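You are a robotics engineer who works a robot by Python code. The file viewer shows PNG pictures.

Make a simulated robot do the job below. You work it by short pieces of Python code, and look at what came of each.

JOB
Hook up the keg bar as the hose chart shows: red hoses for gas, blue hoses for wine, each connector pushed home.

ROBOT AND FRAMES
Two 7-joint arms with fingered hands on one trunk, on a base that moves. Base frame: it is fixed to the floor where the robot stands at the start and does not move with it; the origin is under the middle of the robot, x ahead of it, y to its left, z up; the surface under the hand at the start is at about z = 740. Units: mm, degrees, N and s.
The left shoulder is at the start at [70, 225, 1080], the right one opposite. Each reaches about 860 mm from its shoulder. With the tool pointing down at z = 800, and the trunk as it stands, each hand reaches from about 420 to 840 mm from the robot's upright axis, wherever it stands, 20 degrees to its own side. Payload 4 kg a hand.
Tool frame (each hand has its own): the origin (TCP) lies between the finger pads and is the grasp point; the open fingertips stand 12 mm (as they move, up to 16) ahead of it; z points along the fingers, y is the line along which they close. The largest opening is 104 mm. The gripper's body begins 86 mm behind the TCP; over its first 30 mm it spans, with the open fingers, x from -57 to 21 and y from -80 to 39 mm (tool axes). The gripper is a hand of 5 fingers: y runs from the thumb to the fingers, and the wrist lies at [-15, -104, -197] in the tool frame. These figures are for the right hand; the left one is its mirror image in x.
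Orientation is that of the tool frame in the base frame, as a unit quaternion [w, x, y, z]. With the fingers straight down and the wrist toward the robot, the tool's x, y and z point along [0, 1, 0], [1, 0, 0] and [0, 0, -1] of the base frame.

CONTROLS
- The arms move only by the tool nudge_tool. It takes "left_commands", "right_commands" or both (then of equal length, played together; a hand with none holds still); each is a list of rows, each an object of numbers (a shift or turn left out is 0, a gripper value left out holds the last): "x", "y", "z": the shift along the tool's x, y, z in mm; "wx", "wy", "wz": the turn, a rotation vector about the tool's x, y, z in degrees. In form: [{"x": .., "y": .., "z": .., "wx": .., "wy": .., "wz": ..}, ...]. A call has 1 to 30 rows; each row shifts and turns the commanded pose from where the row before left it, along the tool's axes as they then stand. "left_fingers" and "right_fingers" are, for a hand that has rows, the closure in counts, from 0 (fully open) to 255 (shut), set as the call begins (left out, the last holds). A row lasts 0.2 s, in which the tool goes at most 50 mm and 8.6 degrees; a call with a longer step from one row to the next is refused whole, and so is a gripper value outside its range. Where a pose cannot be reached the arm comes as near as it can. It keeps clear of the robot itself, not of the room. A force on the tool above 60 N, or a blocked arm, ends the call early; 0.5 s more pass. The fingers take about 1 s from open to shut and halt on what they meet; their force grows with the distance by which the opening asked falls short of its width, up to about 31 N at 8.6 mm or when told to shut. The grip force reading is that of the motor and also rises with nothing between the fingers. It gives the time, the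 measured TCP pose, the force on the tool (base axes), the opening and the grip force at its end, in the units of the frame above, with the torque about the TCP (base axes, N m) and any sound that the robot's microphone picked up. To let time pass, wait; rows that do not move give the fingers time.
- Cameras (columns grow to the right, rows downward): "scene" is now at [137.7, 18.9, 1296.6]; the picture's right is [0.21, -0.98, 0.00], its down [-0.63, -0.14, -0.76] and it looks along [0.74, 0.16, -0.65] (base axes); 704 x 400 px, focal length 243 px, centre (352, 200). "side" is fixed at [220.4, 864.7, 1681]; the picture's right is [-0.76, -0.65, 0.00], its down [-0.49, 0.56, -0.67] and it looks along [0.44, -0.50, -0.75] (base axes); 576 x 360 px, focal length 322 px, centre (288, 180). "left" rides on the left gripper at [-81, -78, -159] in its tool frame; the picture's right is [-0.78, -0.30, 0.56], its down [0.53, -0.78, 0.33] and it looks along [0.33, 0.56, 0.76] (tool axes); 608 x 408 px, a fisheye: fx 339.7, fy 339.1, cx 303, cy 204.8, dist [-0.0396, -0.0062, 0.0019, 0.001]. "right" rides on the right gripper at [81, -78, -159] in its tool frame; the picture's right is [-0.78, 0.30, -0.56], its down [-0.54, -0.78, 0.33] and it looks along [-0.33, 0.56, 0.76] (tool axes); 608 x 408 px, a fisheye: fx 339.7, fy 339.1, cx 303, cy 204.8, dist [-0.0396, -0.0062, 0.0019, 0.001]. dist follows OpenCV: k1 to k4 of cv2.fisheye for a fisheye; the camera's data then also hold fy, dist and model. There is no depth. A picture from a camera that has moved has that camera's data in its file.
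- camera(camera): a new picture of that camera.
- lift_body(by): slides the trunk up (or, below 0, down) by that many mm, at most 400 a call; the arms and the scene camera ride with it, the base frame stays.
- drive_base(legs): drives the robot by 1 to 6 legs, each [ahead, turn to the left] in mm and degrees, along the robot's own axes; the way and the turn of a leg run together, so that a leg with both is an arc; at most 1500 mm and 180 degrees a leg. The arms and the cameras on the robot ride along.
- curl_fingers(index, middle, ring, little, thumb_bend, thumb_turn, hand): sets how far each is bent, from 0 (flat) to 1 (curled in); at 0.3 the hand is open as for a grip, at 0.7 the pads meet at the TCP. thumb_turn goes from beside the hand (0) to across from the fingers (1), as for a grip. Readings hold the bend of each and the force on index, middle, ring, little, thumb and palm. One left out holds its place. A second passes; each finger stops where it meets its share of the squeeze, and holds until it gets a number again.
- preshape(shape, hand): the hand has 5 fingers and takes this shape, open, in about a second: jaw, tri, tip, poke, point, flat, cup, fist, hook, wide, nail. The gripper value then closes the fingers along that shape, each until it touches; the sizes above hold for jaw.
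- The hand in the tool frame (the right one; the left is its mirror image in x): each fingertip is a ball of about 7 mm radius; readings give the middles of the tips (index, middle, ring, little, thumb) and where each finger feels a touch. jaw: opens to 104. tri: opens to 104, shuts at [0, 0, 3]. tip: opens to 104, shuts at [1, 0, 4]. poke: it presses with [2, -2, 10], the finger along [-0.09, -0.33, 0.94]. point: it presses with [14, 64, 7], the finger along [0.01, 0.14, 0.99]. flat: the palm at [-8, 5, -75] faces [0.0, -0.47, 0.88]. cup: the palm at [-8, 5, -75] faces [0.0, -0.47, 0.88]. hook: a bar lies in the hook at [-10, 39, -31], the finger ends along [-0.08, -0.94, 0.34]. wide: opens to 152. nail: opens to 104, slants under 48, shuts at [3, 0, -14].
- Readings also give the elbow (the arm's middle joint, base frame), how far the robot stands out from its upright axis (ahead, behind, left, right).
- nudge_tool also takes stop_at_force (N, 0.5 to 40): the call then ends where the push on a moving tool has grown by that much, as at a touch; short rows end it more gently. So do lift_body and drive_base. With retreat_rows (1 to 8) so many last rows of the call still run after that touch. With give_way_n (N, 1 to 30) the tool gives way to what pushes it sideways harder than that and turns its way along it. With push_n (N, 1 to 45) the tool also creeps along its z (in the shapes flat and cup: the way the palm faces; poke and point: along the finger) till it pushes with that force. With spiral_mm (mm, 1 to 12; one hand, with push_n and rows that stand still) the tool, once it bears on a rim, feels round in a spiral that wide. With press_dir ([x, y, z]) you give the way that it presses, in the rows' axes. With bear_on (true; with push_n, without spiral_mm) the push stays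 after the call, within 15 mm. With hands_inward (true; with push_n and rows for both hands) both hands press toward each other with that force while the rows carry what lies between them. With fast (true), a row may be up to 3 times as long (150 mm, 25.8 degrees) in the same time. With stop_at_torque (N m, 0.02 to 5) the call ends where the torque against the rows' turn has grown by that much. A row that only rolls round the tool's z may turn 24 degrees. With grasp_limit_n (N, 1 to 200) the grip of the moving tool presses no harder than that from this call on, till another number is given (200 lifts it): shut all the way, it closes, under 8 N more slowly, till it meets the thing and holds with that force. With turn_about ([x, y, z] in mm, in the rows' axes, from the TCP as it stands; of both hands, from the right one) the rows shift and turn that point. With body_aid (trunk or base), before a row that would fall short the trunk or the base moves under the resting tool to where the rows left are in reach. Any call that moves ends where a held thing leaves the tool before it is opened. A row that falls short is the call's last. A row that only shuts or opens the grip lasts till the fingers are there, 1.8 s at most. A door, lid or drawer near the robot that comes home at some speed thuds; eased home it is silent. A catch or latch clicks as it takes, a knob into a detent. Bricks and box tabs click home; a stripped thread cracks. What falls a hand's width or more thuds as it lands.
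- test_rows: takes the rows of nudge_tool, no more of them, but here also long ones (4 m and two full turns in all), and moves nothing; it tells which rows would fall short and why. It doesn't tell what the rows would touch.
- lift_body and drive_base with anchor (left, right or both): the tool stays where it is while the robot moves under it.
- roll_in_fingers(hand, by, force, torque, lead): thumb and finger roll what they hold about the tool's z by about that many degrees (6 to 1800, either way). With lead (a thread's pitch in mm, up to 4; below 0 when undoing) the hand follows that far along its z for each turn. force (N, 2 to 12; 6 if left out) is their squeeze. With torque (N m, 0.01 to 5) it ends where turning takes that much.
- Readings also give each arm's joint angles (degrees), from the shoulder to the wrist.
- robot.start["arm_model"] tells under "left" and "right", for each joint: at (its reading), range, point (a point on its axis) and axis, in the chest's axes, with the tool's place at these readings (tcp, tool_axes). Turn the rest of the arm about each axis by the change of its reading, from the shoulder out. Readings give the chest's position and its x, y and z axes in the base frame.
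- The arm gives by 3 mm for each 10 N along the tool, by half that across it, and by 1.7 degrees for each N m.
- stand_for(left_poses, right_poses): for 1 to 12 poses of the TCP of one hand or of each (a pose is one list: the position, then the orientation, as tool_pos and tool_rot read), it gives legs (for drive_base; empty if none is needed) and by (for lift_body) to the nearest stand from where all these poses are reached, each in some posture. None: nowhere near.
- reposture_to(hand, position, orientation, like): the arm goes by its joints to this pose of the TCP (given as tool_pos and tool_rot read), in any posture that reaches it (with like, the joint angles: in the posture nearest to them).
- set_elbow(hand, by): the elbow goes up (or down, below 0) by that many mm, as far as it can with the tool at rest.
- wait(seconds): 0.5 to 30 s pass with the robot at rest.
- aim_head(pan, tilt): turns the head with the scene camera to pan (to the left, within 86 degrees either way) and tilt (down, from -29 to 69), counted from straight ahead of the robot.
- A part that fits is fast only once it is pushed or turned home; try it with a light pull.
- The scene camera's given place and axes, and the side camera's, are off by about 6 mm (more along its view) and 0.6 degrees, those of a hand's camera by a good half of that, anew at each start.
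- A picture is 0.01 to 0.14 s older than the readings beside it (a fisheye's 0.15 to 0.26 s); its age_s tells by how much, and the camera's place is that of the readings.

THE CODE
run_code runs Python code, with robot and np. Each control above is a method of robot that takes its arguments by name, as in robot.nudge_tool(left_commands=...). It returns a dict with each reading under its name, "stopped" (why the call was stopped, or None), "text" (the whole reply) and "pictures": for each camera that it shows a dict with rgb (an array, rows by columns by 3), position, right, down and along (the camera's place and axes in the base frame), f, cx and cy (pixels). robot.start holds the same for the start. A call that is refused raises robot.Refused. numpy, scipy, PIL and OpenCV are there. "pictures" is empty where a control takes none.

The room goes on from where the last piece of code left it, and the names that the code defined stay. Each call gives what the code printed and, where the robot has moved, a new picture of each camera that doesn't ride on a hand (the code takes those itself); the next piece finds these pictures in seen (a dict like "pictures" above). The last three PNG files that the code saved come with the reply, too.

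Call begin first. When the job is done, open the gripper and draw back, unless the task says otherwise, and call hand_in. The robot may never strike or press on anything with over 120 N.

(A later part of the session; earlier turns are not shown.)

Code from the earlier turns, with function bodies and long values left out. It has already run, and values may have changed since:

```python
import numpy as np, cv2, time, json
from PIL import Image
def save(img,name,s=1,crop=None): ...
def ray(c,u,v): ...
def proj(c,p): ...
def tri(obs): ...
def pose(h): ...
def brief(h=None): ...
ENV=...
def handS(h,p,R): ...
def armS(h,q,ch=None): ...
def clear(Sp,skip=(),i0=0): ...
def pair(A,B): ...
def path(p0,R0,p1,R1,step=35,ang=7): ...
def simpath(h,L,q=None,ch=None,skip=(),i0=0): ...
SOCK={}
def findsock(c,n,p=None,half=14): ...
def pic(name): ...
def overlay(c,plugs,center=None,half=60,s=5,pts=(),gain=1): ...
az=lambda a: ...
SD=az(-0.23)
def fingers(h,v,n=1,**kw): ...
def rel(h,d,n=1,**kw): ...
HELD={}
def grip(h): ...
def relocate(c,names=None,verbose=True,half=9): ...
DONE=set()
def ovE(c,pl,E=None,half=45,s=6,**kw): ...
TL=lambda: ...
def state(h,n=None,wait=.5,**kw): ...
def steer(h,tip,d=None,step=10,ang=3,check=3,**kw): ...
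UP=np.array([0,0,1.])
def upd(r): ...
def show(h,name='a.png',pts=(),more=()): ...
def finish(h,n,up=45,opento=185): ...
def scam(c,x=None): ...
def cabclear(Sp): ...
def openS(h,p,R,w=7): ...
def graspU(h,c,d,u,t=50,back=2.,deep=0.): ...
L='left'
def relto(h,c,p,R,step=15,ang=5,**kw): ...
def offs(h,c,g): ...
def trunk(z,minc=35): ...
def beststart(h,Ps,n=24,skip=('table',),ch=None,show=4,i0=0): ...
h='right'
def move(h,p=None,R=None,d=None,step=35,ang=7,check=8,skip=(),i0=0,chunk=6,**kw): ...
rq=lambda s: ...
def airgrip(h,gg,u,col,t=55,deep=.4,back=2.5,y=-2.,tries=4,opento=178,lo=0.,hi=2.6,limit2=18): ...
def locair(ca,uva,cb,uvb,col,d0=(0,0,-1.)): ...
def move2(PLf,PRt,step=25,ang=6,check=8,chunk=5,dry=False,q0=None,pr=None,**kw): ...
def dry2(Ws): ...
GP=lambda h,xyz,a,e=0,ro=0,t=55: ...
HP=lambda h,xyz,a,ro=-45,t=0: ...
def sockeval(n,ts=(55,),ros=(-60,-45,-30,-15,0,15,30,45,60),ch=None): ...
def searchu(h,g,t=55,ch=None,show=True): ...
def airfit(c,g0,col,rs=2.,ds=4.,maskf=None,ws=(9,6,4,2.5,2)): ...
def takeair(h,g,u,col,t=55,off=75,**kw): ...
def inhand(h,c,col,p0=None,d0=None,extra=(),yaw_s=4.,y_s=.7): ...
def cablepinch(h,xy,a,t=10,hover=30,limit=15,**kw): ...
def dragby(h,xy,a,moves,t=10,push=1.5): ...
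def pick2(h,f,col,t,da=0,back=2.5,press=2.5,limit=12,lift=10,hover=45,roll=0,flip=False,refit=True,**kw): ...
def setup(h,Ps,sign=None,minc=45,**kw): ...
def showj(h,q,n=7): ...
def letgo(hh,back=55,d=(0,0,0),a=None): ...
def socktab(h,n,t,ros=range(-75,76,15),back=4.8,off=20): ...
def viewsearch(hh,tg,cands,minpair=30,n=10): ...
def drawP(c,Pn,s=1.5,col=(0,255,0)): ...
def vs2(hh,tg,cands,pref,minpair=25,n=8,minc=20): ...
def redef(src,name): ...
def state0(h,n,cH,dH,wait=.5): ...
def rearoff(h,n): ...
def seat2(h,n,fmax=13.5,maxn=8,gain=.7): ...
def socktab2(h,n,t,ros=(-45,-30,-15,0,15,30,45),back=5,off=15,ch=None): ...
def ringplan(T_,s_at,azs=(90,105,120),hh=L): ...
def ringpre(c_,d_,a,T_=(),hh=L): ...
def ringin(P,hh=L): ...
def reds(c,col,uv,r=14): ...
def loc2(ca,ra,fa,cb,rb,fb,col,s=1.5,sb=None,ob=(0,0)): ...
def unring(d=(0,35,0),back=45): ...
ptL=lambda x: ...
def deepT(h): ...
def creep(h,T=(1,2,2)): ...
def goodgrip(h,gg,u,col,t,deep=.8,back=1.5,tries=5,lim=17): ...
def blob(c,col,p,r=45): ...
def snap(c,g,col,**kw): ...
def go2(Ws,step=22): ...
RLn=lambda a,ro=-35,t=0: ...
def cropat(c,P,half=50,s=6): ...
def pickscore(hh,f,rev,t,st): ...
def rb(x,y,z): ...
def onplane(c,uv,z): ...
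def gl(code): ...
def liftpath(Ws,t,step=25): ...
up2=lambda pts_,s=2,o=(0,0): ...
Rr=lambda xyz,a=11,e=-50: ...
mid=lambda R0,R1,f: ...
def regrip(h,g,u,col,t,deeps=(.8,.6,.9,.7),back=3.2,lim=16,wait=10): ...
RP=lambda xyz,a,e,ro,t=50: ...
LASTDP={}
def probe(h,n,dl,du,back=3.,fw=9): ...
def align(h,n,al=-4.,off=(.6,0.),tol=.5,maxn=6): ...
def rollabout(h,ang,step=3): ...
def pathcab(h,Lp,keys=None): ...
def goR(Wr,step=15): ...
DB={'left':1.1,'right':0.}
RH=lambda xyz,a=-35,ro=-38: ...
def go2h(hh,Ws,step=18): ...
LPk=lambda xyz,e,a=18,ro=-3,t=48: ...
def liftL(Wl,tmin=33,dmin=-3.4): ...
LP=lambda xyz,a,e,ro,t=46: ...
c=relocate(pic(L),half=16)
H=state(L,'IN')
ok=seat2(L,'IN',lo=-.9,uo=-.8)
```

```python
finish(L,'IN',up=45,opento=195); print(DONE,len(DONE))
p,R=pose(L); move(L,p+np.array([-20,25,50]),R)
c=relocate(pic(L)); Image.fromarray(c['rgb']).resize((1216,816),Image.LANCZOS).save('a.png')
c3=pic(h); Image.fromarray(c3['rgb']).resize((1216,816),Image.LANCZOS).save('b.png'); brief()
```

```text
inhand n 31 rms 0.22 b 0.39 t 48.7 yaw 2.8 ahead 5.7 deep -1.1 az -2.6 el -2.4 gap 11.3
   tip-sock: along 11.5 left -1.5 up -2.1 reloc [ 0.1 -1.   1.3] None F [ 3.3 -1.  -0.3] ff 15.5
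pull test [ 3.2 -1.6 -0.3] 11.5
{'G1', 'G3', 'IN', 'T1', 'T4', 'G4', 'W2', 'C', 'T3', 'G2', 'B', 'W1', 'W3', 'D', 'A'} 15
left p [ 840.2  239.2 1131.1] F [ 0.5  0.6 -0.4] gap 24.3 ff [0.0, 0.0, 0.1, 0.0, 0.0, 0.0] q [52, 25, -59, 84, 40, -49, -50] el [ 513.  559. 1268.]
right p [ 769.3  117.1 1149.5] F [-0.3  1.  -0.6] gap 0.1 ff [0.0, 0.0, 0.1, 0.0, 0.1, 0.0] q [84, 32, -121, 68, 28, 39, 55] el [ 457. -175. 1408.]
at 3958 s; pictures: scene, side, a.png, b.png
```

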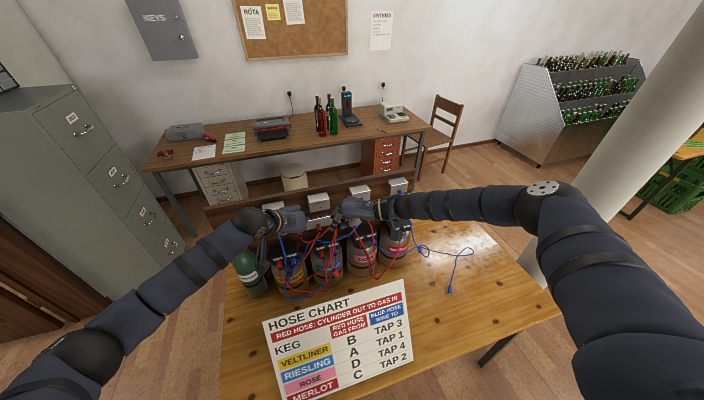

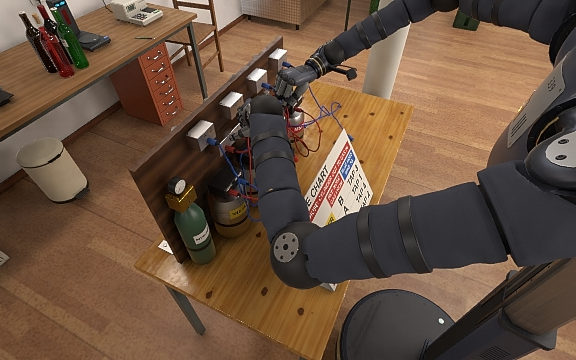

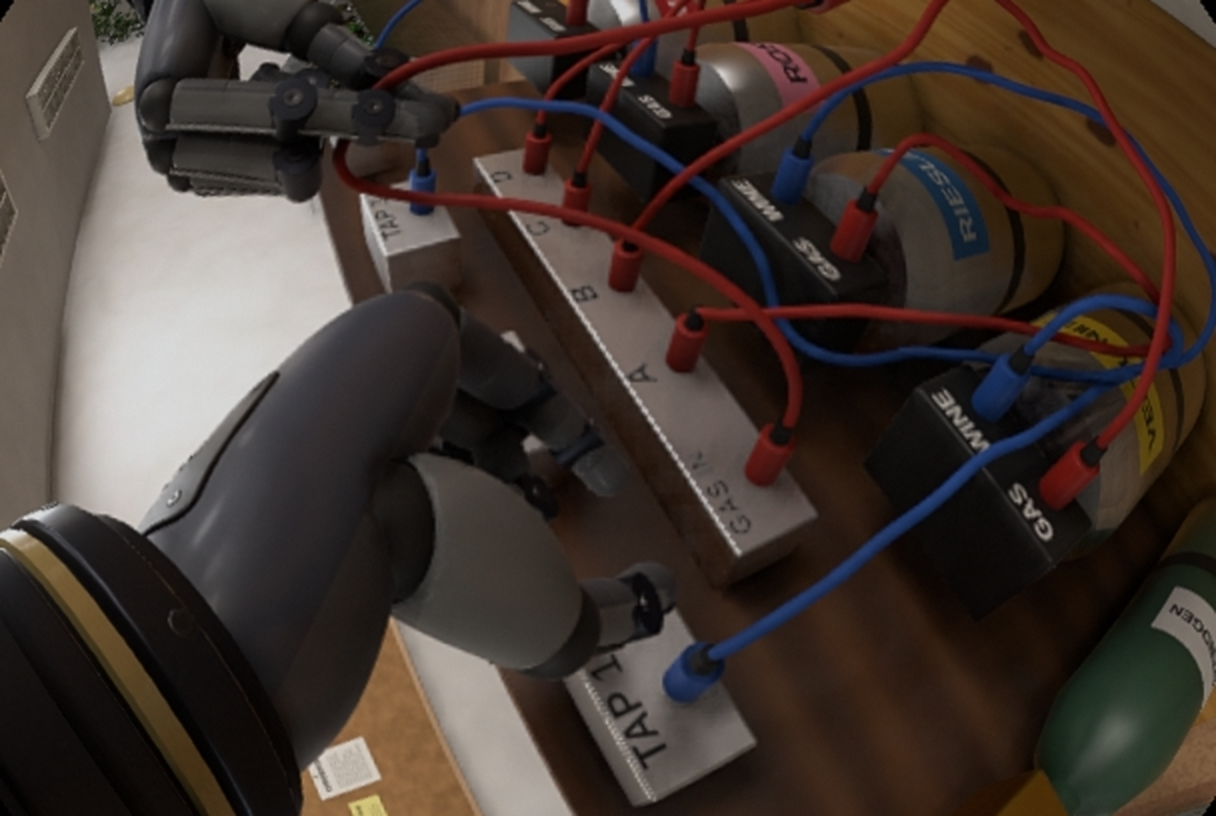

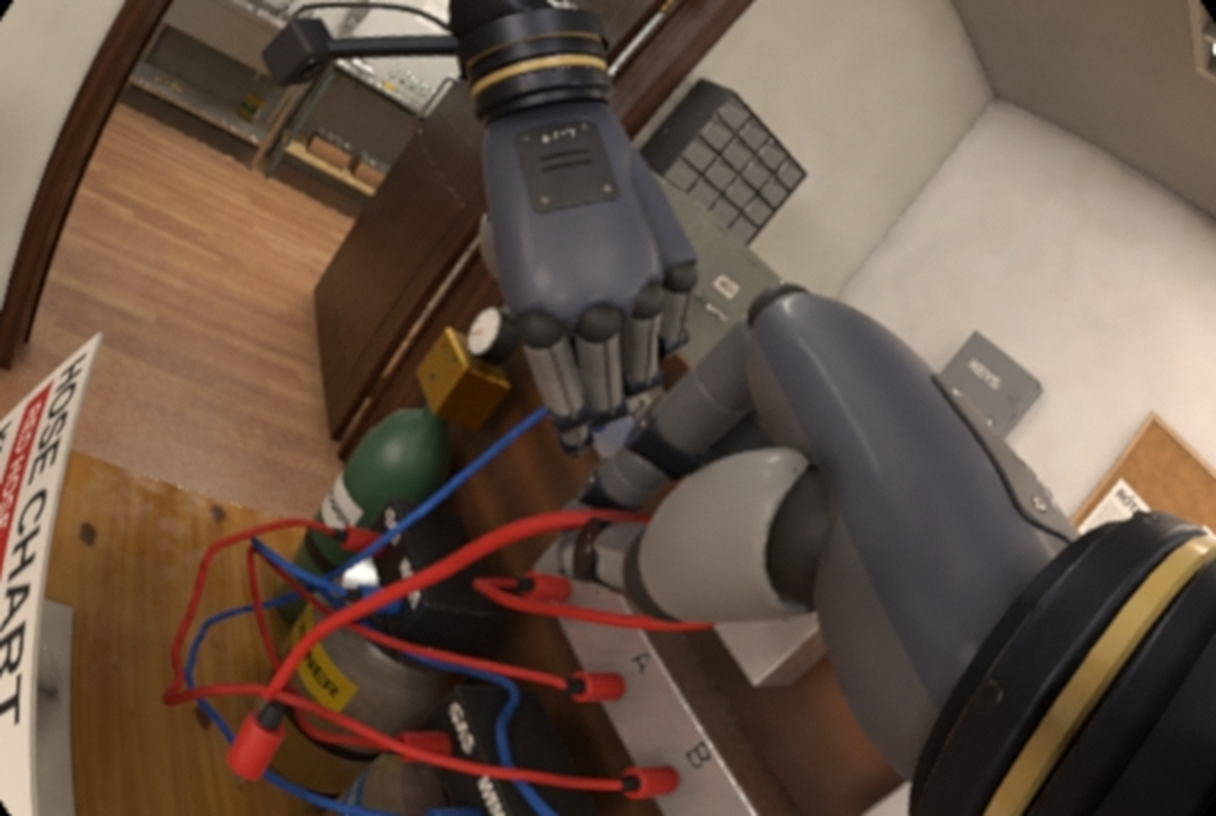

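```python
cs=scam(pic('scene')); c3=pic(h)
pr,Rr=pose(h); g0=pr+np.array([-51,9,-153.]); print(proj(c3,g0),proj(cs,g0))
o_,d_=ray(c3,255/2,750/2); p0=o_+d_*((g0-o_)@d_); print(p0)
o2,d2=ray(c3,272/2,716/2); p1=o2+d2*((g0+UP*20-o2)@d2); dd=(p0-p1)/np.linalg.norm(p0-p1); print(dd)
gn=airfit(c3,(p0,dd),'r',rs=6,ds=25,ws=(7,5,3,2.5,2)); print(gn[:3],len(gn[3]),gn[0]-pr)
save(np.hstack([ovE(c3,gn[:2],gn[3],half=30,s=8),overlay(cs,[gn[:2]],half=24,s=10)]),'a.png')
print(ENV)
```

```text
[122.9 372.8] [337.3 272.2]
[721.8 124.3 997. ]
[-0.  -0.2 -1. ]
(array([721.5, 126.3, 998.4]), array([-0.1, -0.3, -1. ]), 0.16522596036374446) 47 [ -47.8    9.2 -151.1]
        print(n,t,ro,min(clear(A,i0=2),clear(A2,i0=2)),'cab',k,cc[k][0],cc[k][1]%20,'score',round(scoreq(h,*P,n=18,ch=ch)[0]))

{'table': <function <lambda> at 0x7f32343265c0>, 'chart': <function <lambda> at 0x7f3234326660>, 'foot': <function <lambda> at 0x7f3234326700>, 'board': <function <lambda> at 0x7f32343267a0>, 'taps': <function <lambda> at 0x7f323301c720>, 'mani': <function <lambda> at 0x7f3234326840>, 'kegs': <function <lambda> at 0x7f323301eac0>, 'heads': <function <lambda> at 0x7f32343268e0>, 'cyl': <function <lambda> at 0x7f3232b73380>, 'pillar': <function <lambda> at 0x7f3234326b60>, 'plugs': <function <lambda> at 0x7f3232e6c680>}
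at 3958 s; pictures: a.png
```

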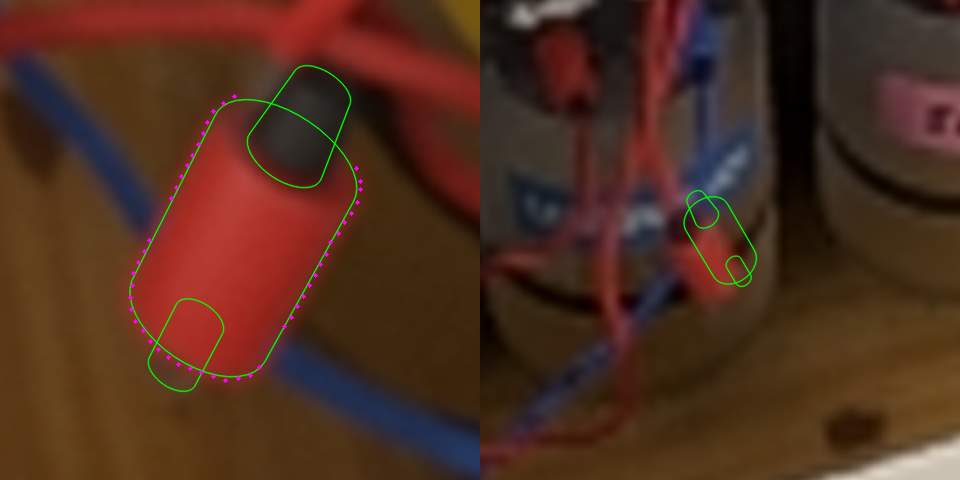

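```python
for t in (35,42,48): socktab2(L,'OUT',t,ros=(-30,-15,0,15,30))
loc=Rr.T@(gn[0]-pr); dloc=Rr.T@gn[1]
res=[]
for (xyz) in [(815,265,1205),(800,280,1190),(790,230,1205),(780,300,1160)]:
  for a in (-25,-45,-5):
    P=HP(h,xyz,a,-38); s=simpath(h,path(*pose(h),*P),i0=2); A=armS(h,s['q']); gp=P[0]+P[1]@loc; gd=P[1]@dloc
    best=[]
    for t in (38,46):
      for ua in range(30,150,15):
        G=graspU(L,gp,gd,az(ua),t=t); O=openS(L,*G,w=8); pc=pair(O,A); cl=clear(O); cc=min(v[0] for v in cabclear(O).values())
        best.append((round(min(pc,cl[0],cc+15)),t,ua,round(pc),cl,cc))
    best.sort(key=lambda o:-o[0]); print(xyz,a,s['ok'],s['clear'],s['margin'],gp.round(),round(np.linalg.norm(P[0]-(865,215,1038))),best[:2],[b for b in best if b[1]==46][:1])
```

```text
OUT 35 -30 (8.7, 'cyl', 7) cab b2 119 2 score 39
OUT 35 -15 (8.8, 'cyl', 7) cab b2 109 3 score 45
OUT 35 0 (8.9, 'cyl', 7) cab b2 101 3 score 45
OUT 35 15 (13.2, 'cyl', 6) cab b2 94 3 score 45
OUT 35 30 (15.8, 'cyl', 6) cab b2 84 7 score 45
OUT 42 -30 (17.2, 'cyl', 7) cab b2 118 2 score 45
OUT 42 -15 (17.2, 'cyl', 7) cab b2 109 3 score 45
OUT 42 0 (17.3, 'cyl', 7) cab b2 101 3 score 45
OUT 42 15 (18.3, 'cyl', 6) cab b2 95 3 score 45
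OUT 42 30 (20.6, 'cyl', 6) cab b2 84 7 score 45
OUT 48 -30 (23.1, 'cyl', 2) cab b2 117 3 score 45
OUT 48 -15 (23.1, 'cyl', 2) cab b2 108 3 score 45
OUT 48 0 (23.1, 'cyl', 2) cab b2 101 3 score 45
OUT 48 15 (22.8, 'cyl', 6) cab b2 97 3 score 45
OUT 48 30 (23.2, 'cyl', 2) cab b2 84 7 score 45
(815, 265, 1205) -25 True (96.9, 'taps', 7) 27 [ 767.  274. 1054.] 181 [(65, 38, 135, 108, (70.8, 'chart', 13), 50), (65, 46, 135, 83, (75.0, 'heads', 0), 50)] [(65, 46, 135, 83, (75.0, 'heads', 0), 50)]
(815, 265, 1205) -45 True (99.2, 'taps', 7) 29 [ 773.  290. 1054.] 181 [(65, 38, 135, 85, (70.4, 'heads', 0), 50), (60, 38, 120, 102, (68.3, 'heads', 0), 45)] [(60, 46, 120, 77, (68.2, 'heads', 0), 45)]
(815, 265, 1205) -5 True (93.9, 'taps', 7) 15 [ 767.  257. 1054.] 181 [(64, 46, 135, 101, (74.4, 'chart', 13), 49), (60, 38, 120, 114, (61.1, 'chart', 13), 45)] [(64, 46, 135, 101, (74.4, 'chart', 13), 49)]
(800, 280, 1190) -25 True (97.7, 'taps', 7) 27 [ 752.  289. 1039.] 178 [(70, 46, 105, 106, (69.7, 'heads', 2), 55), (68, 46, 120, 97, (67.6, 'chart', 13), 59)] [(70, 46, 105, 106, (69.7, 'heads', 2), 55)]
(800, 280, 1190) -45 True (100.1, 'taps', 7) 29 [ 758.  305. 1039.] 178 [(67, 38, 120, 102, (67.3, 'plugs', 0), 61), (67, 46, 120, 77, (67.2, 'plugs', 0), 61)] [(67, 46, 120, 77, (67.2, 'plugs', 0), 61)]
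(800, 280, 1190) -5 True (91.4, 'plugs', 10) 22 [ 752.  272. 1039.] 178 [(62, 46, 105, 100, (62.3, 'chart', 15), 50), (59, 46, 90, 93, (65.5, 'plugs', 7), 44)] [(62, 46, 105, 100, (62.3, 'chart', 15), 50)]
(790, 230, 1205) -25 True (102.1, 'taps', 7) 27 [ 742.  239. 1054.] 184 [(73, 46, 105, 106, (78.8, 'chart', 13), 58), (73, 46, 120, 97, (73.2, 'chart', 8), 65)] [(73, 46, 105, 106, (78.8, 'chart', 13), 58)]
(790, 230, 1205) -45 True (104.6, 'taps', 7) 30 [ 748.  255. 1054.] 184 [(74, 38, 120, 102, (74.3, 'chart', 8), 59), (73, 46, 120, 77, (84.6, 'plugs', 0), 58)] [(73, 46, 120, 77, (84.6, 'plugs', 0), 58)]
(790, 230, 1205) -5 True (100.0, 'taps', 7) 22 [ 742.  222. 1054.] 184 [(72, 46, 90, 93, (75.0, 'chart', 15), 57), (70, 46, 105, 100, (69.6, 'chart', 13), 59)] [(72, 46, 90, 93, (75.0, 'chart', 15), 57)]
(780, 300, 1160) -25 True (92.2, 'plugs', 7) 27 [ 732.  309. 1009.] 171 [(53, 46, 75, 96, (53.1, 'chart', 10), 40), (52, 38, 75, 105, (52.2, 'chart', 10), 40)] [(53, 46, 75, 96, (53.1, 'chart', 10), 40)]
(780, 300, 1160) -45 True (94.4, 'plugs', 2) 29 [ 738.  325. 1009.] 171 [(59, 46, 120, 77, (59.1, 'chart', 10), 62), (58, 46, 105, 94, (57.5, 'plugs', 0), 59)] [(59, 46, 120, 77, (59.1, 'chart', 10), 62)]
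(780, 300, 1160) -5 True (86.0, 'plugs', 10) 22 [ 732.  292. 1009.] 171 [(48, 46, 75, 86, (50.1, 'chart', 10), 33), (47, 38, 75, 95, (47.2, 'plugs', 6), 34)] [(48, 46, 75, 86, (50.1, 'chart', 10), 33)]
at 3958 s; pictures: none, as the robot has not moved
```

```python
PRg=HP(h,(795,270,1195),-25,-38); gp=PRg[0]+PRg[1]@loc; gd=PRg[1]@dloc; print(gp,gd)
for ua in (60,75,90):
    u=az(ua); G=graspU(L,gp,gd,u,t=46); p,R=pose(L)
    Ps=[(p,R),(np.array([790,370,1190.]),R),(G[0]+u*110+UP*40,G[1]),G,LP((780,330,1060),0,-55,10),LP((815,400,1065),0,-20,5),LP((857,425,1034),0,0,0)]
    q=None
    for a,b in zip(Ps,Ps[1:]):
        s=simpath(L,path(*a,*b),q=q,i0=2); q=s['q']; print(ua,b[0].round(),s['ok'],s['clear'],'mg',s['margin'],'self',s['self'],q.round(),min(pathcab(L,path(*a,*b)).values()))
```

```text
[ 747.2  279.  1043.9] [-0.1 -0.3 -1. ]
60 [ 790.  370. 1190.] True (54.6, 'plugs', 10) mg 38 self 163 [ 49.  50. -53. 106.  54. -51. -53.] (19, 1)
60 [ 804.  377. 1087.] True (16.7, 'cyl', 7) mg 28 self 155 [ 50.  26. -35.  30. 117. -74. -31.] (86, 2)
60 [ 749.  282. 1047.] True (28.8, 'cyl', 8) mg 36 self 131 [ 36.  25. -37.  53. 114. -58. -22.] (44, 6)
60 [ 779.  330. 1066.] True (28.9, 'plugs', 8) mg 30 self 133 [ 63.  18. -59.  40.  90. -84. -74.] (23, 7)
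60 [ 811.  400. 1069.] True (34.8, 'plugs', 7) mg 36 self 162 [ 47.  42. -54.  78.  79. -52. -74.] (33, 7)
60 [ 851.  425. 1036.] True (31.1, 'cyl', 7) mg 65 self 179 [  36.   42.  -47.   73.   88.  -30. -101.] (96, 6)
75 [ 790.  370. 1190.] True (54.6, 'plugs', 10) mg 38 self 163 [ 49.  50. -53. 106.  54. -51. -53.] (19, 1)
75 [ 777.  389. 1087.] True (52.8, 'cyl', 7) mg 39 self 170 [ 31.  39. -32.  65. 113. -52.  -6.] (100, 2)
75 [ 748.  282. 1047.] True (61.6, 'heads', 7) mg 53 self 141 [ 28.  31. -39.  71. 105. -39.  -0.] (49, 3)
75 [ 779.  330. 1066.] True (29.6, 'plugs', 8) mg 31 self 141 [ 63.  18. -58.  40.  89. -84. -74.] (24, 7)
75 [ 811.  400. 1069.] True (34.8, 'plugs', 7) mg 36 self 161 [ 47.  42. -52.  78.  79. -53. -75.] (33, 7)
75 [ 851.  425. 1036.] True (31.1, 'cyl', 7) mg 64 self 177 [  36.   41.  -46.   73.   87.  -30. -101.] (96, 6)
90 [ 790.  370. 1190.] True (54.6, 'plugs', 10) mg 38 self 163 [ 49.  50. -53. 106.  54. -51. -53.] (19, 1)
90 [ 748.  392. 1087.] True (84.3, 'cyl', 7) mg 39 self 188 [ 18.  46. -29.  87.  94. -34.  25.] (108, 2)
90 [ 748.  282. 1047.] True (74.8, 'heads', 6) mg 57 self 145 [ 23.  34. -39.  84.  74. -27.  39.] (56, 2)
90 [ 779.  330. 1066.] True (29.6, 'plugs', 8) mg 31 self 149 [ 62.  18. -57.  40.  88. -84. -74.] (24, 7)
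90 [ 811.  400. 1069.] True (34.8, 'plugs', 7) mg 35 self 160 [ 46.  41. -51.  78.  78. -53. -75.] (33, 7)
90 [ 851.  425. 1036.] True (31.1, 'cyl', 7) mg 64 self 176 [  35.   41.  -45.   73.   86.  -31. -101.] (96, 6)
at 3958 s; pictures: none, as the robot has not moved
```

```python
u=az(80); G=graspU(L,gp,gd,u,t=46); p,R=pose(L)
move(L,p+np.array([-30,10,40.]),R); move(L,np.array([780,390,1200.]),R); move(L,G[0]+u*130+UP*50,G[1])
pl=pose(L)
move2(pl,HP(h,(785,190,1190),-25,-38),step=10); move2(pl,PRg,step=10)
upd(robot.wait(seconds=12)); c=pic(L); c3=pic(h)
pr,Rr=pose(h); g0=(pr+Rr@loc,Rr@dloc)
g=airfit(c,snap(c,g0,'r'),'r',rs=3,ds=15,ws=(8,6,4,3,2.5,2)); print(g[:3],len(g[3]))
gr=airfit(c3,snap(c3,g0,'r'),'r',rs=3,ds=15,ws=(8,6,4,3,2.5,2)); print(gr[:3],len(gr[3]))
print(tri([(c,*proj(c,g[0])),(c3,*proj(c3,gr[0]))]))
save(np.hstack([ovE(c,g[:2],g[3],half=70,s=4),ovE(c3,gr[:2],gr[3],half=35,s=8)]),'a.png')
Image.fromarray(c['rgb']).resize((1216,816),Image.LANCZOS).save('b.png')
```

```text
L [ 771.  410. 1096.] [27, 44, -31, 72, 112, -47, 1] 24.3 R [ 786.  190. 1189.] [88, 26, -119, 70, 29, 31, 59] 0.1
L [ 771.  410. 1097.] [27, 44, -31, 73, 112, -46, 1] 24.3 R [ 795.  270. 1197.] [87, 16, -116, 67, 30, 24, 60] 0.1
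(array([ 741.4,  280.6, 1042.4]), array([-0.3, -0.2, -0.9]), 0.21442805567566403) 44
(array([ 740.1,  279.8, 1043.6]), array([-0.3, -0.1, -0.9]), 0.11448899944829229) 52
(array([ 741. ,  280.5, 1042.2]), [0.4, 0.4])
at 3986 s; pictures: scene, side, a.png, b.png
```

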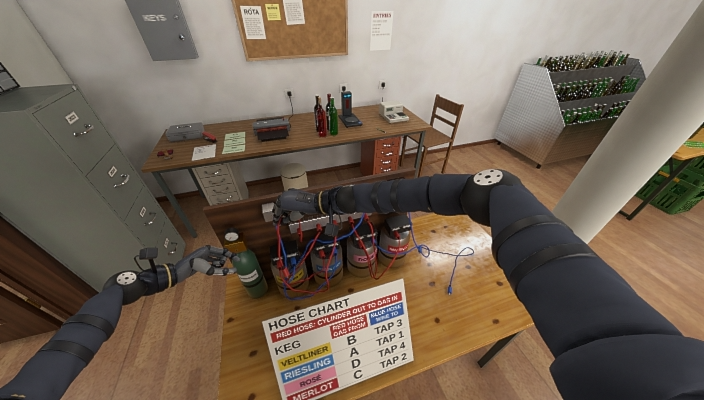

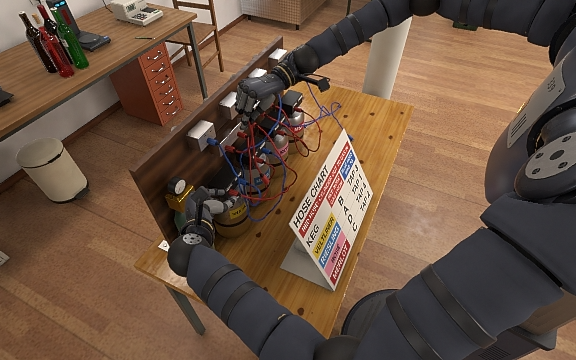

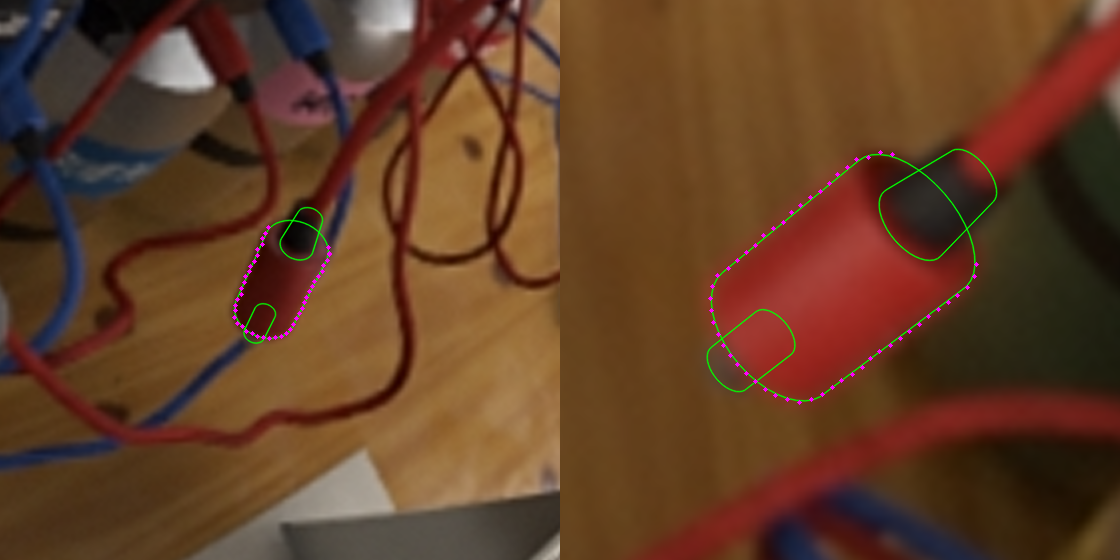

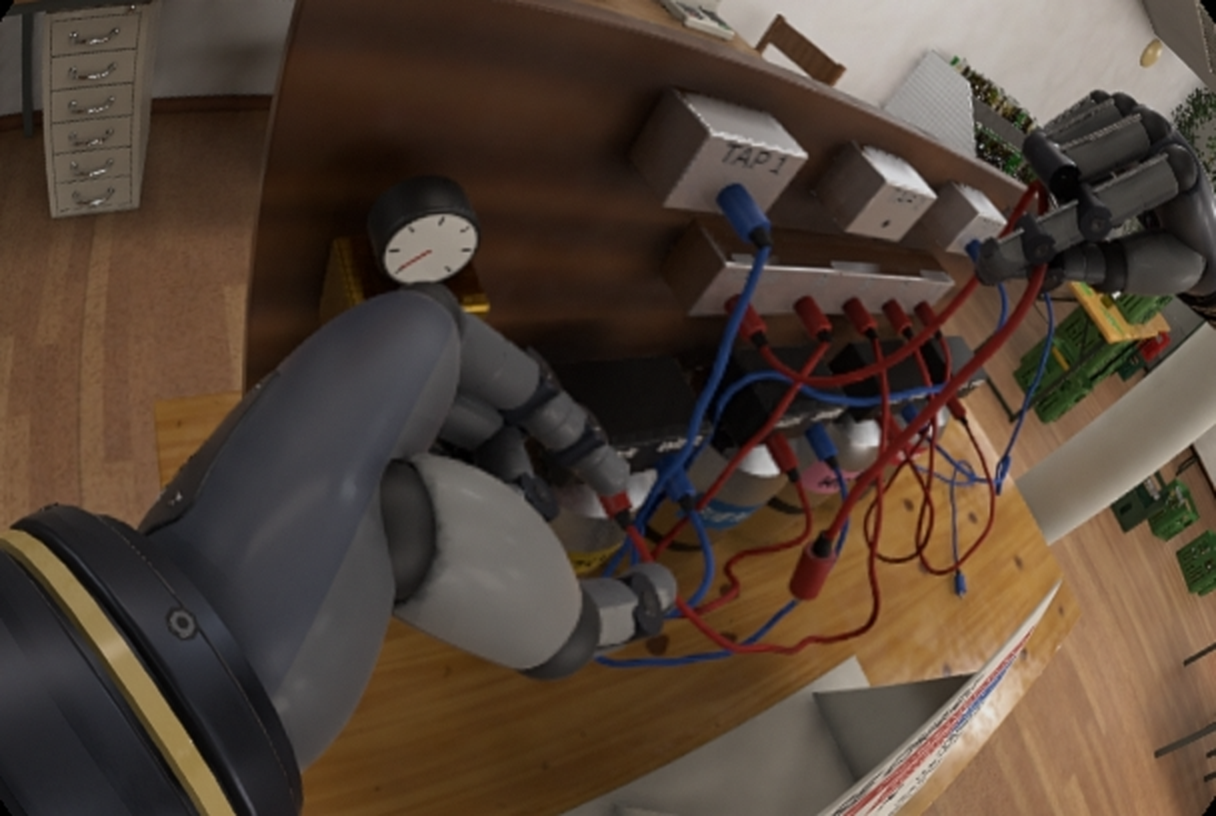

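```python
u=az(85); g=((g[0]+gr[0])/2,(g[1]+gr[1])/np.linalg.norm(g[1]+gr[1]))
G=graspU(L,g[0],g[1],u,t=46); s=simpath(L,path(*pose(L),G[0]+u*45,G[1])+path(G[0]+u*45,G[1],*G)); print(s)
fingers(L,170,1); move(L,G[0]+u*45,G[1]); upd(robot.wait(seconds=.7)); c1=pic(L)
g1=airfit(c1,g,'r',rs=3,ds=10,ws=(6,4,3,2.5,2)); print(g1[:3],len(g1[3]))
P=graspU(L,g1[0],g1[1],u,t=46,deep=-.3,back=2.5)
if g1[2]<.45 and np.linalg.norm(g1[0]-g[0])<5:
    relto(L,c1,P[0]+P[1][:,1]*1.5,P[1]); upd(robot.wait(seconds=1.5)); c2=pic(L); g2=airfit(c2,g1[:2],'r',rs=3,ds=6,ws=(6,4,3,2.5,2)); print(g2[:3],len(g2[3]),offs(L,c2,g2))
    save(np.hstack([ovE(c1,g1[:2],g1[3]),ovE(c2,g2[:2],g2[3])]),'a.png')
else: save(ovE(c1,g1[:2],g1[3]),'a.png')
```

```text
{'ok': True, 'clear': (71.2, 'cyl', 3), 'self': 169, 'pair': 77, 'margin': 59, 'q': array([ 36.7,  38.4, -53.8,  80.2,  81.9, -37.3,  45.2])}
(array([ 741.4,  281.3, 1042.4]), array([-0.4, -0.2, -0.9]), 0.23143638162298927) 56
(array([ 741.8,  280.1, 1043. ]), array([-0.4, -0.2, -0.9]), 0.3482560613843368) 50 {'t': 46.2, 'yaw': 1.1, 'ahead': 2.4, 'deep': -0.3, 'y': -2.2}
at 3991 s; pictures: scene, side, a.png
```

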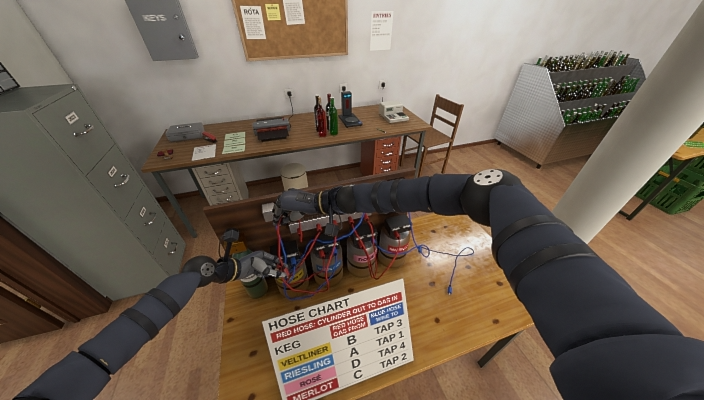

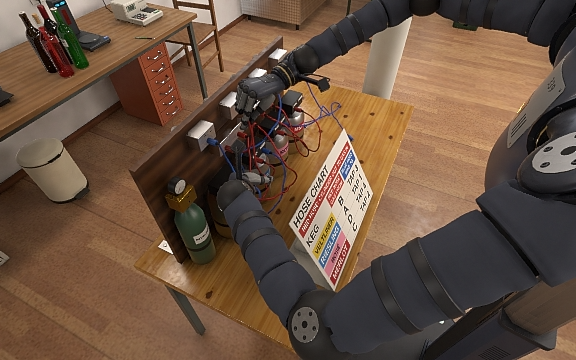

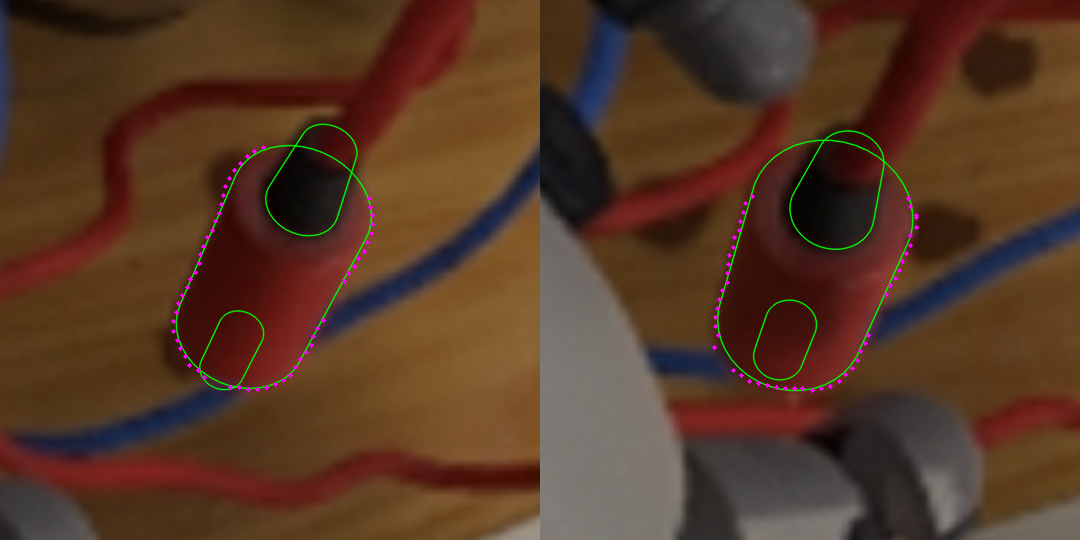

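```python
try:
    ok=goodgrip(L,g2[:2],u,'r',46,deep=-.3,back=2.5,tries=1,lim=16); print(ok)
except Exception as e: print('EXC',e)
brief()
```

```text
0.35 51 {'t': 46.2, 'yaw': 2.0, 'ahead': 2.6, 'deep': 0.1, 'y': -2.3}
   0.27 50 {'t': 46.4, 'yaw': 2.1, 'ahead': 1.4, 'deep': -0.5, 'y': -2.2}
inhand n 34 rms 0.36 b 0.64 t 46.3 yaw 0.4 ahead 4.1 deep -0.4 az -158.1 el -64.6 gap 9.1
left t 3995.9 gap 9.1 [11.9, 0.1, 0.0, 0.0, 11.8, 0.0] tips [[-1.4, 8.6, 4.1], [7.6, -1.8, -58.8], [-0.5, -14.7, 3.5]] touch [[-0.7, 4.6, 3.9], None, None, None, [-1.9, -9.6, 3.7]]
   refused -1.04
False
left p [ 745.   284.1 1046.8] F [0.6 0.2 0.9] gap 8.4 ff [15.7, 0.1, 0.1, 0.0, 15.7, 0.0] q [38, 37, -53, 78, 84, -41, 45] el [ 455.  630. 1239.]
right p [ 794.6  269.4 1196.3] F [ 1.1  0.4 -0.1] gap 0.1 ff [0.1, 0.0, 0.0, 0.0, 0.0, 0.1] q [87, 16, -116, 67, 30, 24, 60] el [ 501.  -97. 1422.]
at 3997 s; pictures: scene, side, a.png
```

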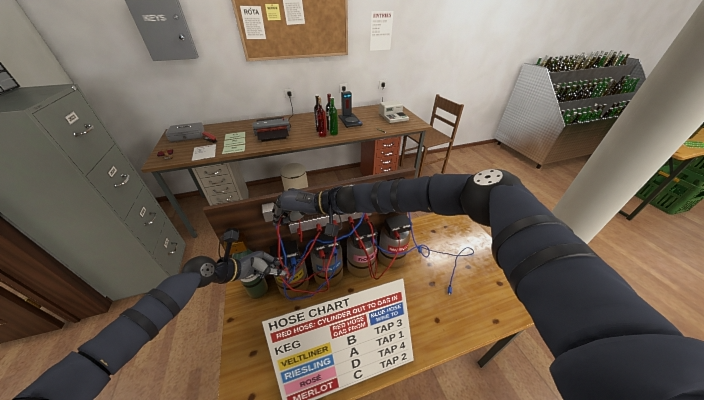

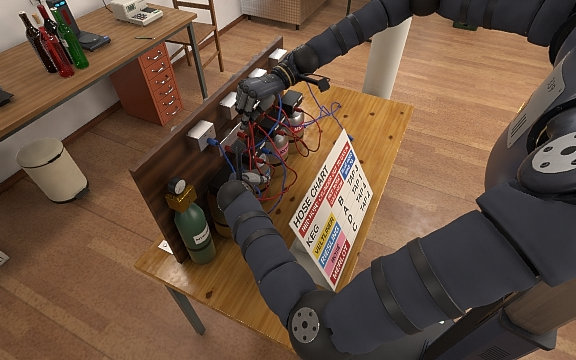

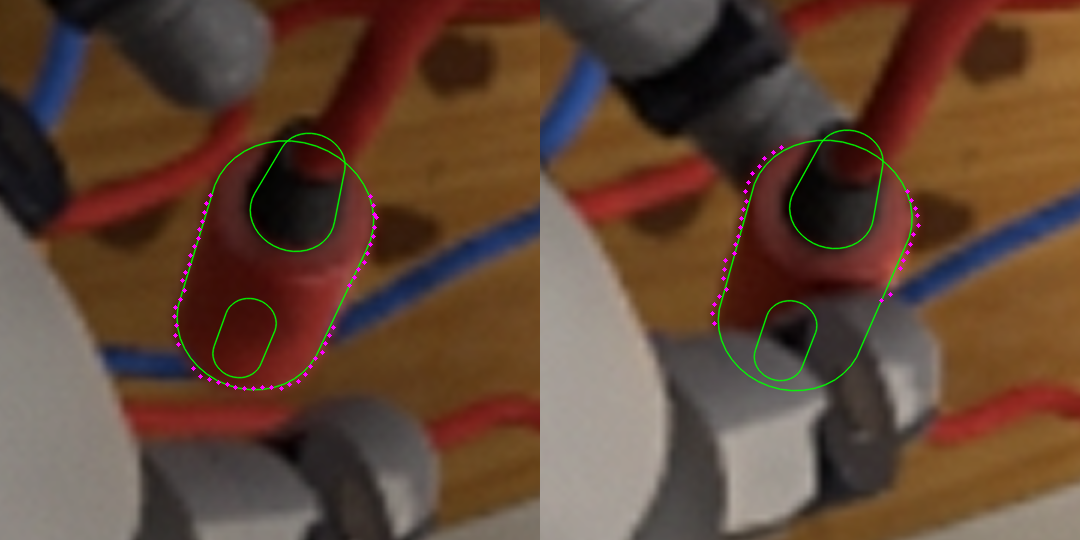

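```python
o=creep(L); upd(robot.wait(seconds=5)); H=state(L); grip(L); print(deepT(L))
```

```text
   creep [(-1.55, np.float64(-0.4), np.float64(3.3), 9.1, 15.5, 37), (-1.81, np.float64(-0.6), np.float64(2.7), 8.9, 14.8, 36), (-1.4, np.float64(-0.3), np.float64(4.3), 8.9, 14.7, 34)]
inhand n 37 rms 0.28 b 0.54 t 47.1 yaw 1.7 ahead 3.3 deep -0.1 az -155.2 el -65.4 gap 9.5
left t 4007.1 gap 9.5 [15.4, 0.1, 0.0, 0.0, 15.4, 0.1] tips [[-1.3, 9.6, 3.8], [7.6, -1.8, -58.8], [0.0, -14.4, 1.2]] touch [[-0.5, 6.3, 3.9], None, None, None, [0.0, -10.8, 2.7]]
-0.5952522769651778
at 4007 s; pictures: scene, side
```

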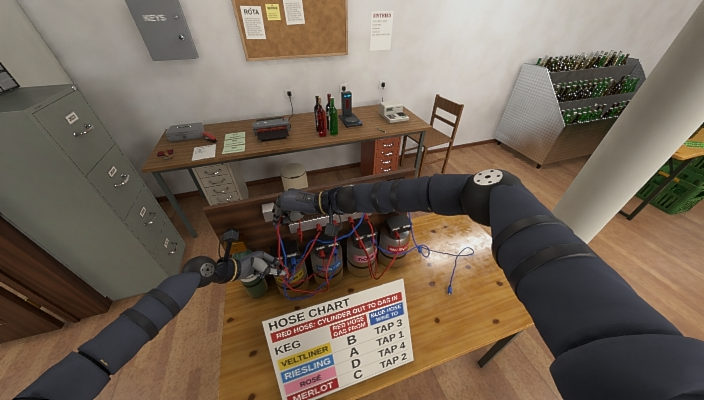

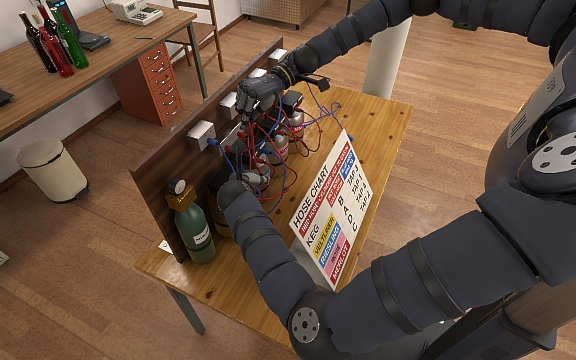

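```python
H=HELD[L]; p0=H['p']
Ws=[(graspU(L,(752,310,1055),(0,0,-1.),az(70),t=46),HP(h,(785,275,1185),-30,-38)),
    (LP((770,350,1065),10,-65,-25),HP(h,(775,285,1165),-38,-38)),
    (LP((795,390,1065),10,-38,-22),HP(h,(770,300,1140),-45,-38)),
    (LP((820,415,1062),5,-12,-20),HP(h,(768,315,1115),-50,-38)),
    (LP((840,425,1060),0,0,-20),HP(h,(770,322,1105),-50,-38)),
    (LP((865,425,1034),0,0,-20),HP(h,(775,325,1095),-50,-38))]
dry2(Ws)
for a,b in Ws: print(np.round(a[1][:,2],2),min(cabclear(handS(L,*a)).values()),min(cabclear(handS(h,*b)).values()),round(np.linalg.norm(b[0]-(865,215,1038))))
```

```text
True (72.8, 'heads', 6, 'left') pair 72 {'left': 61, 'right': 32} {'left': [36, 40, -49, 79, 91, -38, 8], 'right': [82, 19, -109, 74, 31, 13, 54]} dist 135
True (55.1, 'cyl', 8, 'left') pair 38 {'left': 55, 'right': 40} {'left': [45, 36, -47, 65, 100, -60, -42], 'right': [69, 22, -93, 81, 28, -3, 45]} dist 115
True (51.0, 'cyl', 7, 'left') pair 38 {'left': 58, 'right': 41} {'left': [37, 44, -44, 78, 93, -44, -57], 'right': [55, 18, -78, 82, 17, -14, 41]} dist 116
True (53.4, 'cyl', 7, 'left') pair 46 {'left': 64, 'right': 36} {'left': [27, 44, -35, 80, 99, -33, -91], 'right': [46, 13, -70, 81, 7, -19, 41]} dist 121
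True (50.0, 'cyl', 10, 'left') pair 51 {'left': 51, 'right': 34} {'left': [24, 38, -26, 72, 110, -38, -121], 'right': [45, 11, -69, 78, 6, -17, 41]} dist 129
True (23.1, 'cyl', 7, 'left') pair 61 {'left': 43, 'right': 33} {'left': [29, 32, -25, 60, 112, -42, -129], 'right': [44, 10, -69, 75, 5, -16, 41]} dist 144
[-0.2 -0.7 -0.7] (61, 3) (77, 1) 178
[-0.2 -0.3 -0.9] (74, 3) (76, 0) 171
[ 0.2 -0.2 -0.9] (96, 2) (74, 7) 163
[ 0.6 -0.2 -0.8] (111, 2) (63, 7) 159
[ 0.7 -0.2 -0.7] (117, 2) (58, 7) 158
[ 0.7 -0.2 -0.7] (112, 3) (50, 7) 153
at 4007 s; pictures: none, as the robot has not moved
```

```python
DB[L]=.6
Ws[3]=(Ws[3][0],HP(h,(770,322,1112),-50,-38)); Ws[4]=(Ws[4][0],HP(h,(775,333,1100),-50,-38)); Ws[5]=(Ws[5][0],HP(h,(785,342,1085),-50,-38))
dry2(Ws)
try: go2h(L,Ws[:5])
except Exception as e: print('EXC',e)
c=relocate(pic(L)); Image.fromarray(c['rgb']).resize((1216,816),Image.LANCZOS).save('a.png')
c3=pic(h); Image.fromarray(c3['rgb']).resize((1216,816),Image.LANCZOS).save('b.png'); print(proj(c,SOCK['OUT']),proj(c3,SOCK['OUT']))
```

```text
True (72.8, 'heads', 6, 'left') pair 72 {'left': 61, 'right': 32} {'left': [36, 40, -49, 79, 91, -38, 8], 'right': [82, 19, -109, 74, 31, 13, 54]} dist 135
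True (55.1, 'cyl', 8, 'left') pair 38 {'left': 55, 'right': 40} {'left': [45, 36, -47, 65, 100, -60, -42], 'right': [69, 22, -93, 81, 28, -3, 45]} dist 115
True (51.0, 'cyl', 7, 'left') pair 38 {'left': 58, 'right': 41} {'left': [37, 44, -44, 78, 93, -44, -57], 'right': [55, 18, -78, 82, 17, -14, 41]} dist 116
True (53.4, 'cyl', 7, 'left') pair 41 {'left': 64, 'right': 35} {'left': [27, 44, -35, 80, 99, -33, -91], 'right': [45, 12, -70, 79, 6, -18, 41]} dist 114
True (50.0, 'cyl', 10, 'left') pair 42 {'left': 51, 'right': 32} {'left': [24, 38, -26, 72, 110, -38, -121], 'right': [45, 9, -69, 75, 5, -17, 41]} dist 117
True (23.1, 'cyl', 7, 'left') pair 42 {'left': 43, 'right': 29} {'left': [29, 32, -25, 60, 112, -42, -129], 'right': [44, 6, -69, 69, 4, -13, 40]} dist 122
L [ 753.  314. 1059.] [36, 40, -50, 79, 91, -38, 10] 9.6 R [ 785.  274. 1186.] [82, 20, -108, 74, 31, 13, 54] 0.1
inhand n 36 rms 0.47 b 0.36 t 51.0 yaw 6.0 ahead 1.4 deep 0.2 az -60.1 el -82.8 gap 9.6
   F [-0.2  0.3 -1.1] 14.9
L [ 771.  349. 1072.] [45, 36, -46, 65, 100, -60, -43] 9.7 R [ 775.  285. 1164.] [69, 21, -93, 80, 27, -2, 45] 0.1
inhand n 26 rms 0.46 b 0.23 t 50.2 yaw 7.5 ahead 0.4 deep 0.1 az -10.8 el -64.0 gap 9.7
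   F [-0.  -0.4 -0.8] 14.8
L [ 791.  391. 1068.] [37, 44, -44, 78, 94, -44, -57] 9.7 R [ 769.  301. 1141.] [54, 18, -77, 82, 19, -14, 38] 0.1
inhand n 36 rms 0.23 b 0.54 t 46.1 yaw -1.1 ahead 2.8 deep 0.0 az 11.3 el -38.5 gap 9.7
   F [ 0.1 -0.2 -0.7] 14.8
L [ 814.  416. 1065.] [27, 43, -35, 80, 98, -32, -91] 9.7 R [ 770.  321. 1112.] [44, 11, -68, 79, 8, -19, 38] 0.1
inhand n 34 rms 0.19 b 0.46 t 48.3 yaw 1.5 ahead 3.4 deep -0.2 az 3.2 el -13.5 gap 9.7
   F [ 0.   0.4 -1.4] 14.8
L [ 836.  425. 1063.] [24, 37, -25, 72, 109, -39, -121] 9.7 R [ 776.  333. 1100.] [44, 8, -68, 75, 7, -16, 37] 0.1
inhand n 36 rms 0.32 b 0.21 t 48.7 yaw 1.5 ahead 3.1 deep -0.2 az -2.8 el -2.0 gap 9.7
   F [-0.2  0.4 -0.3] 14.7
[341.5 298.5] [240.1 231.7]
at 4018 s; pictures: scene, side, a.png, b.png
```

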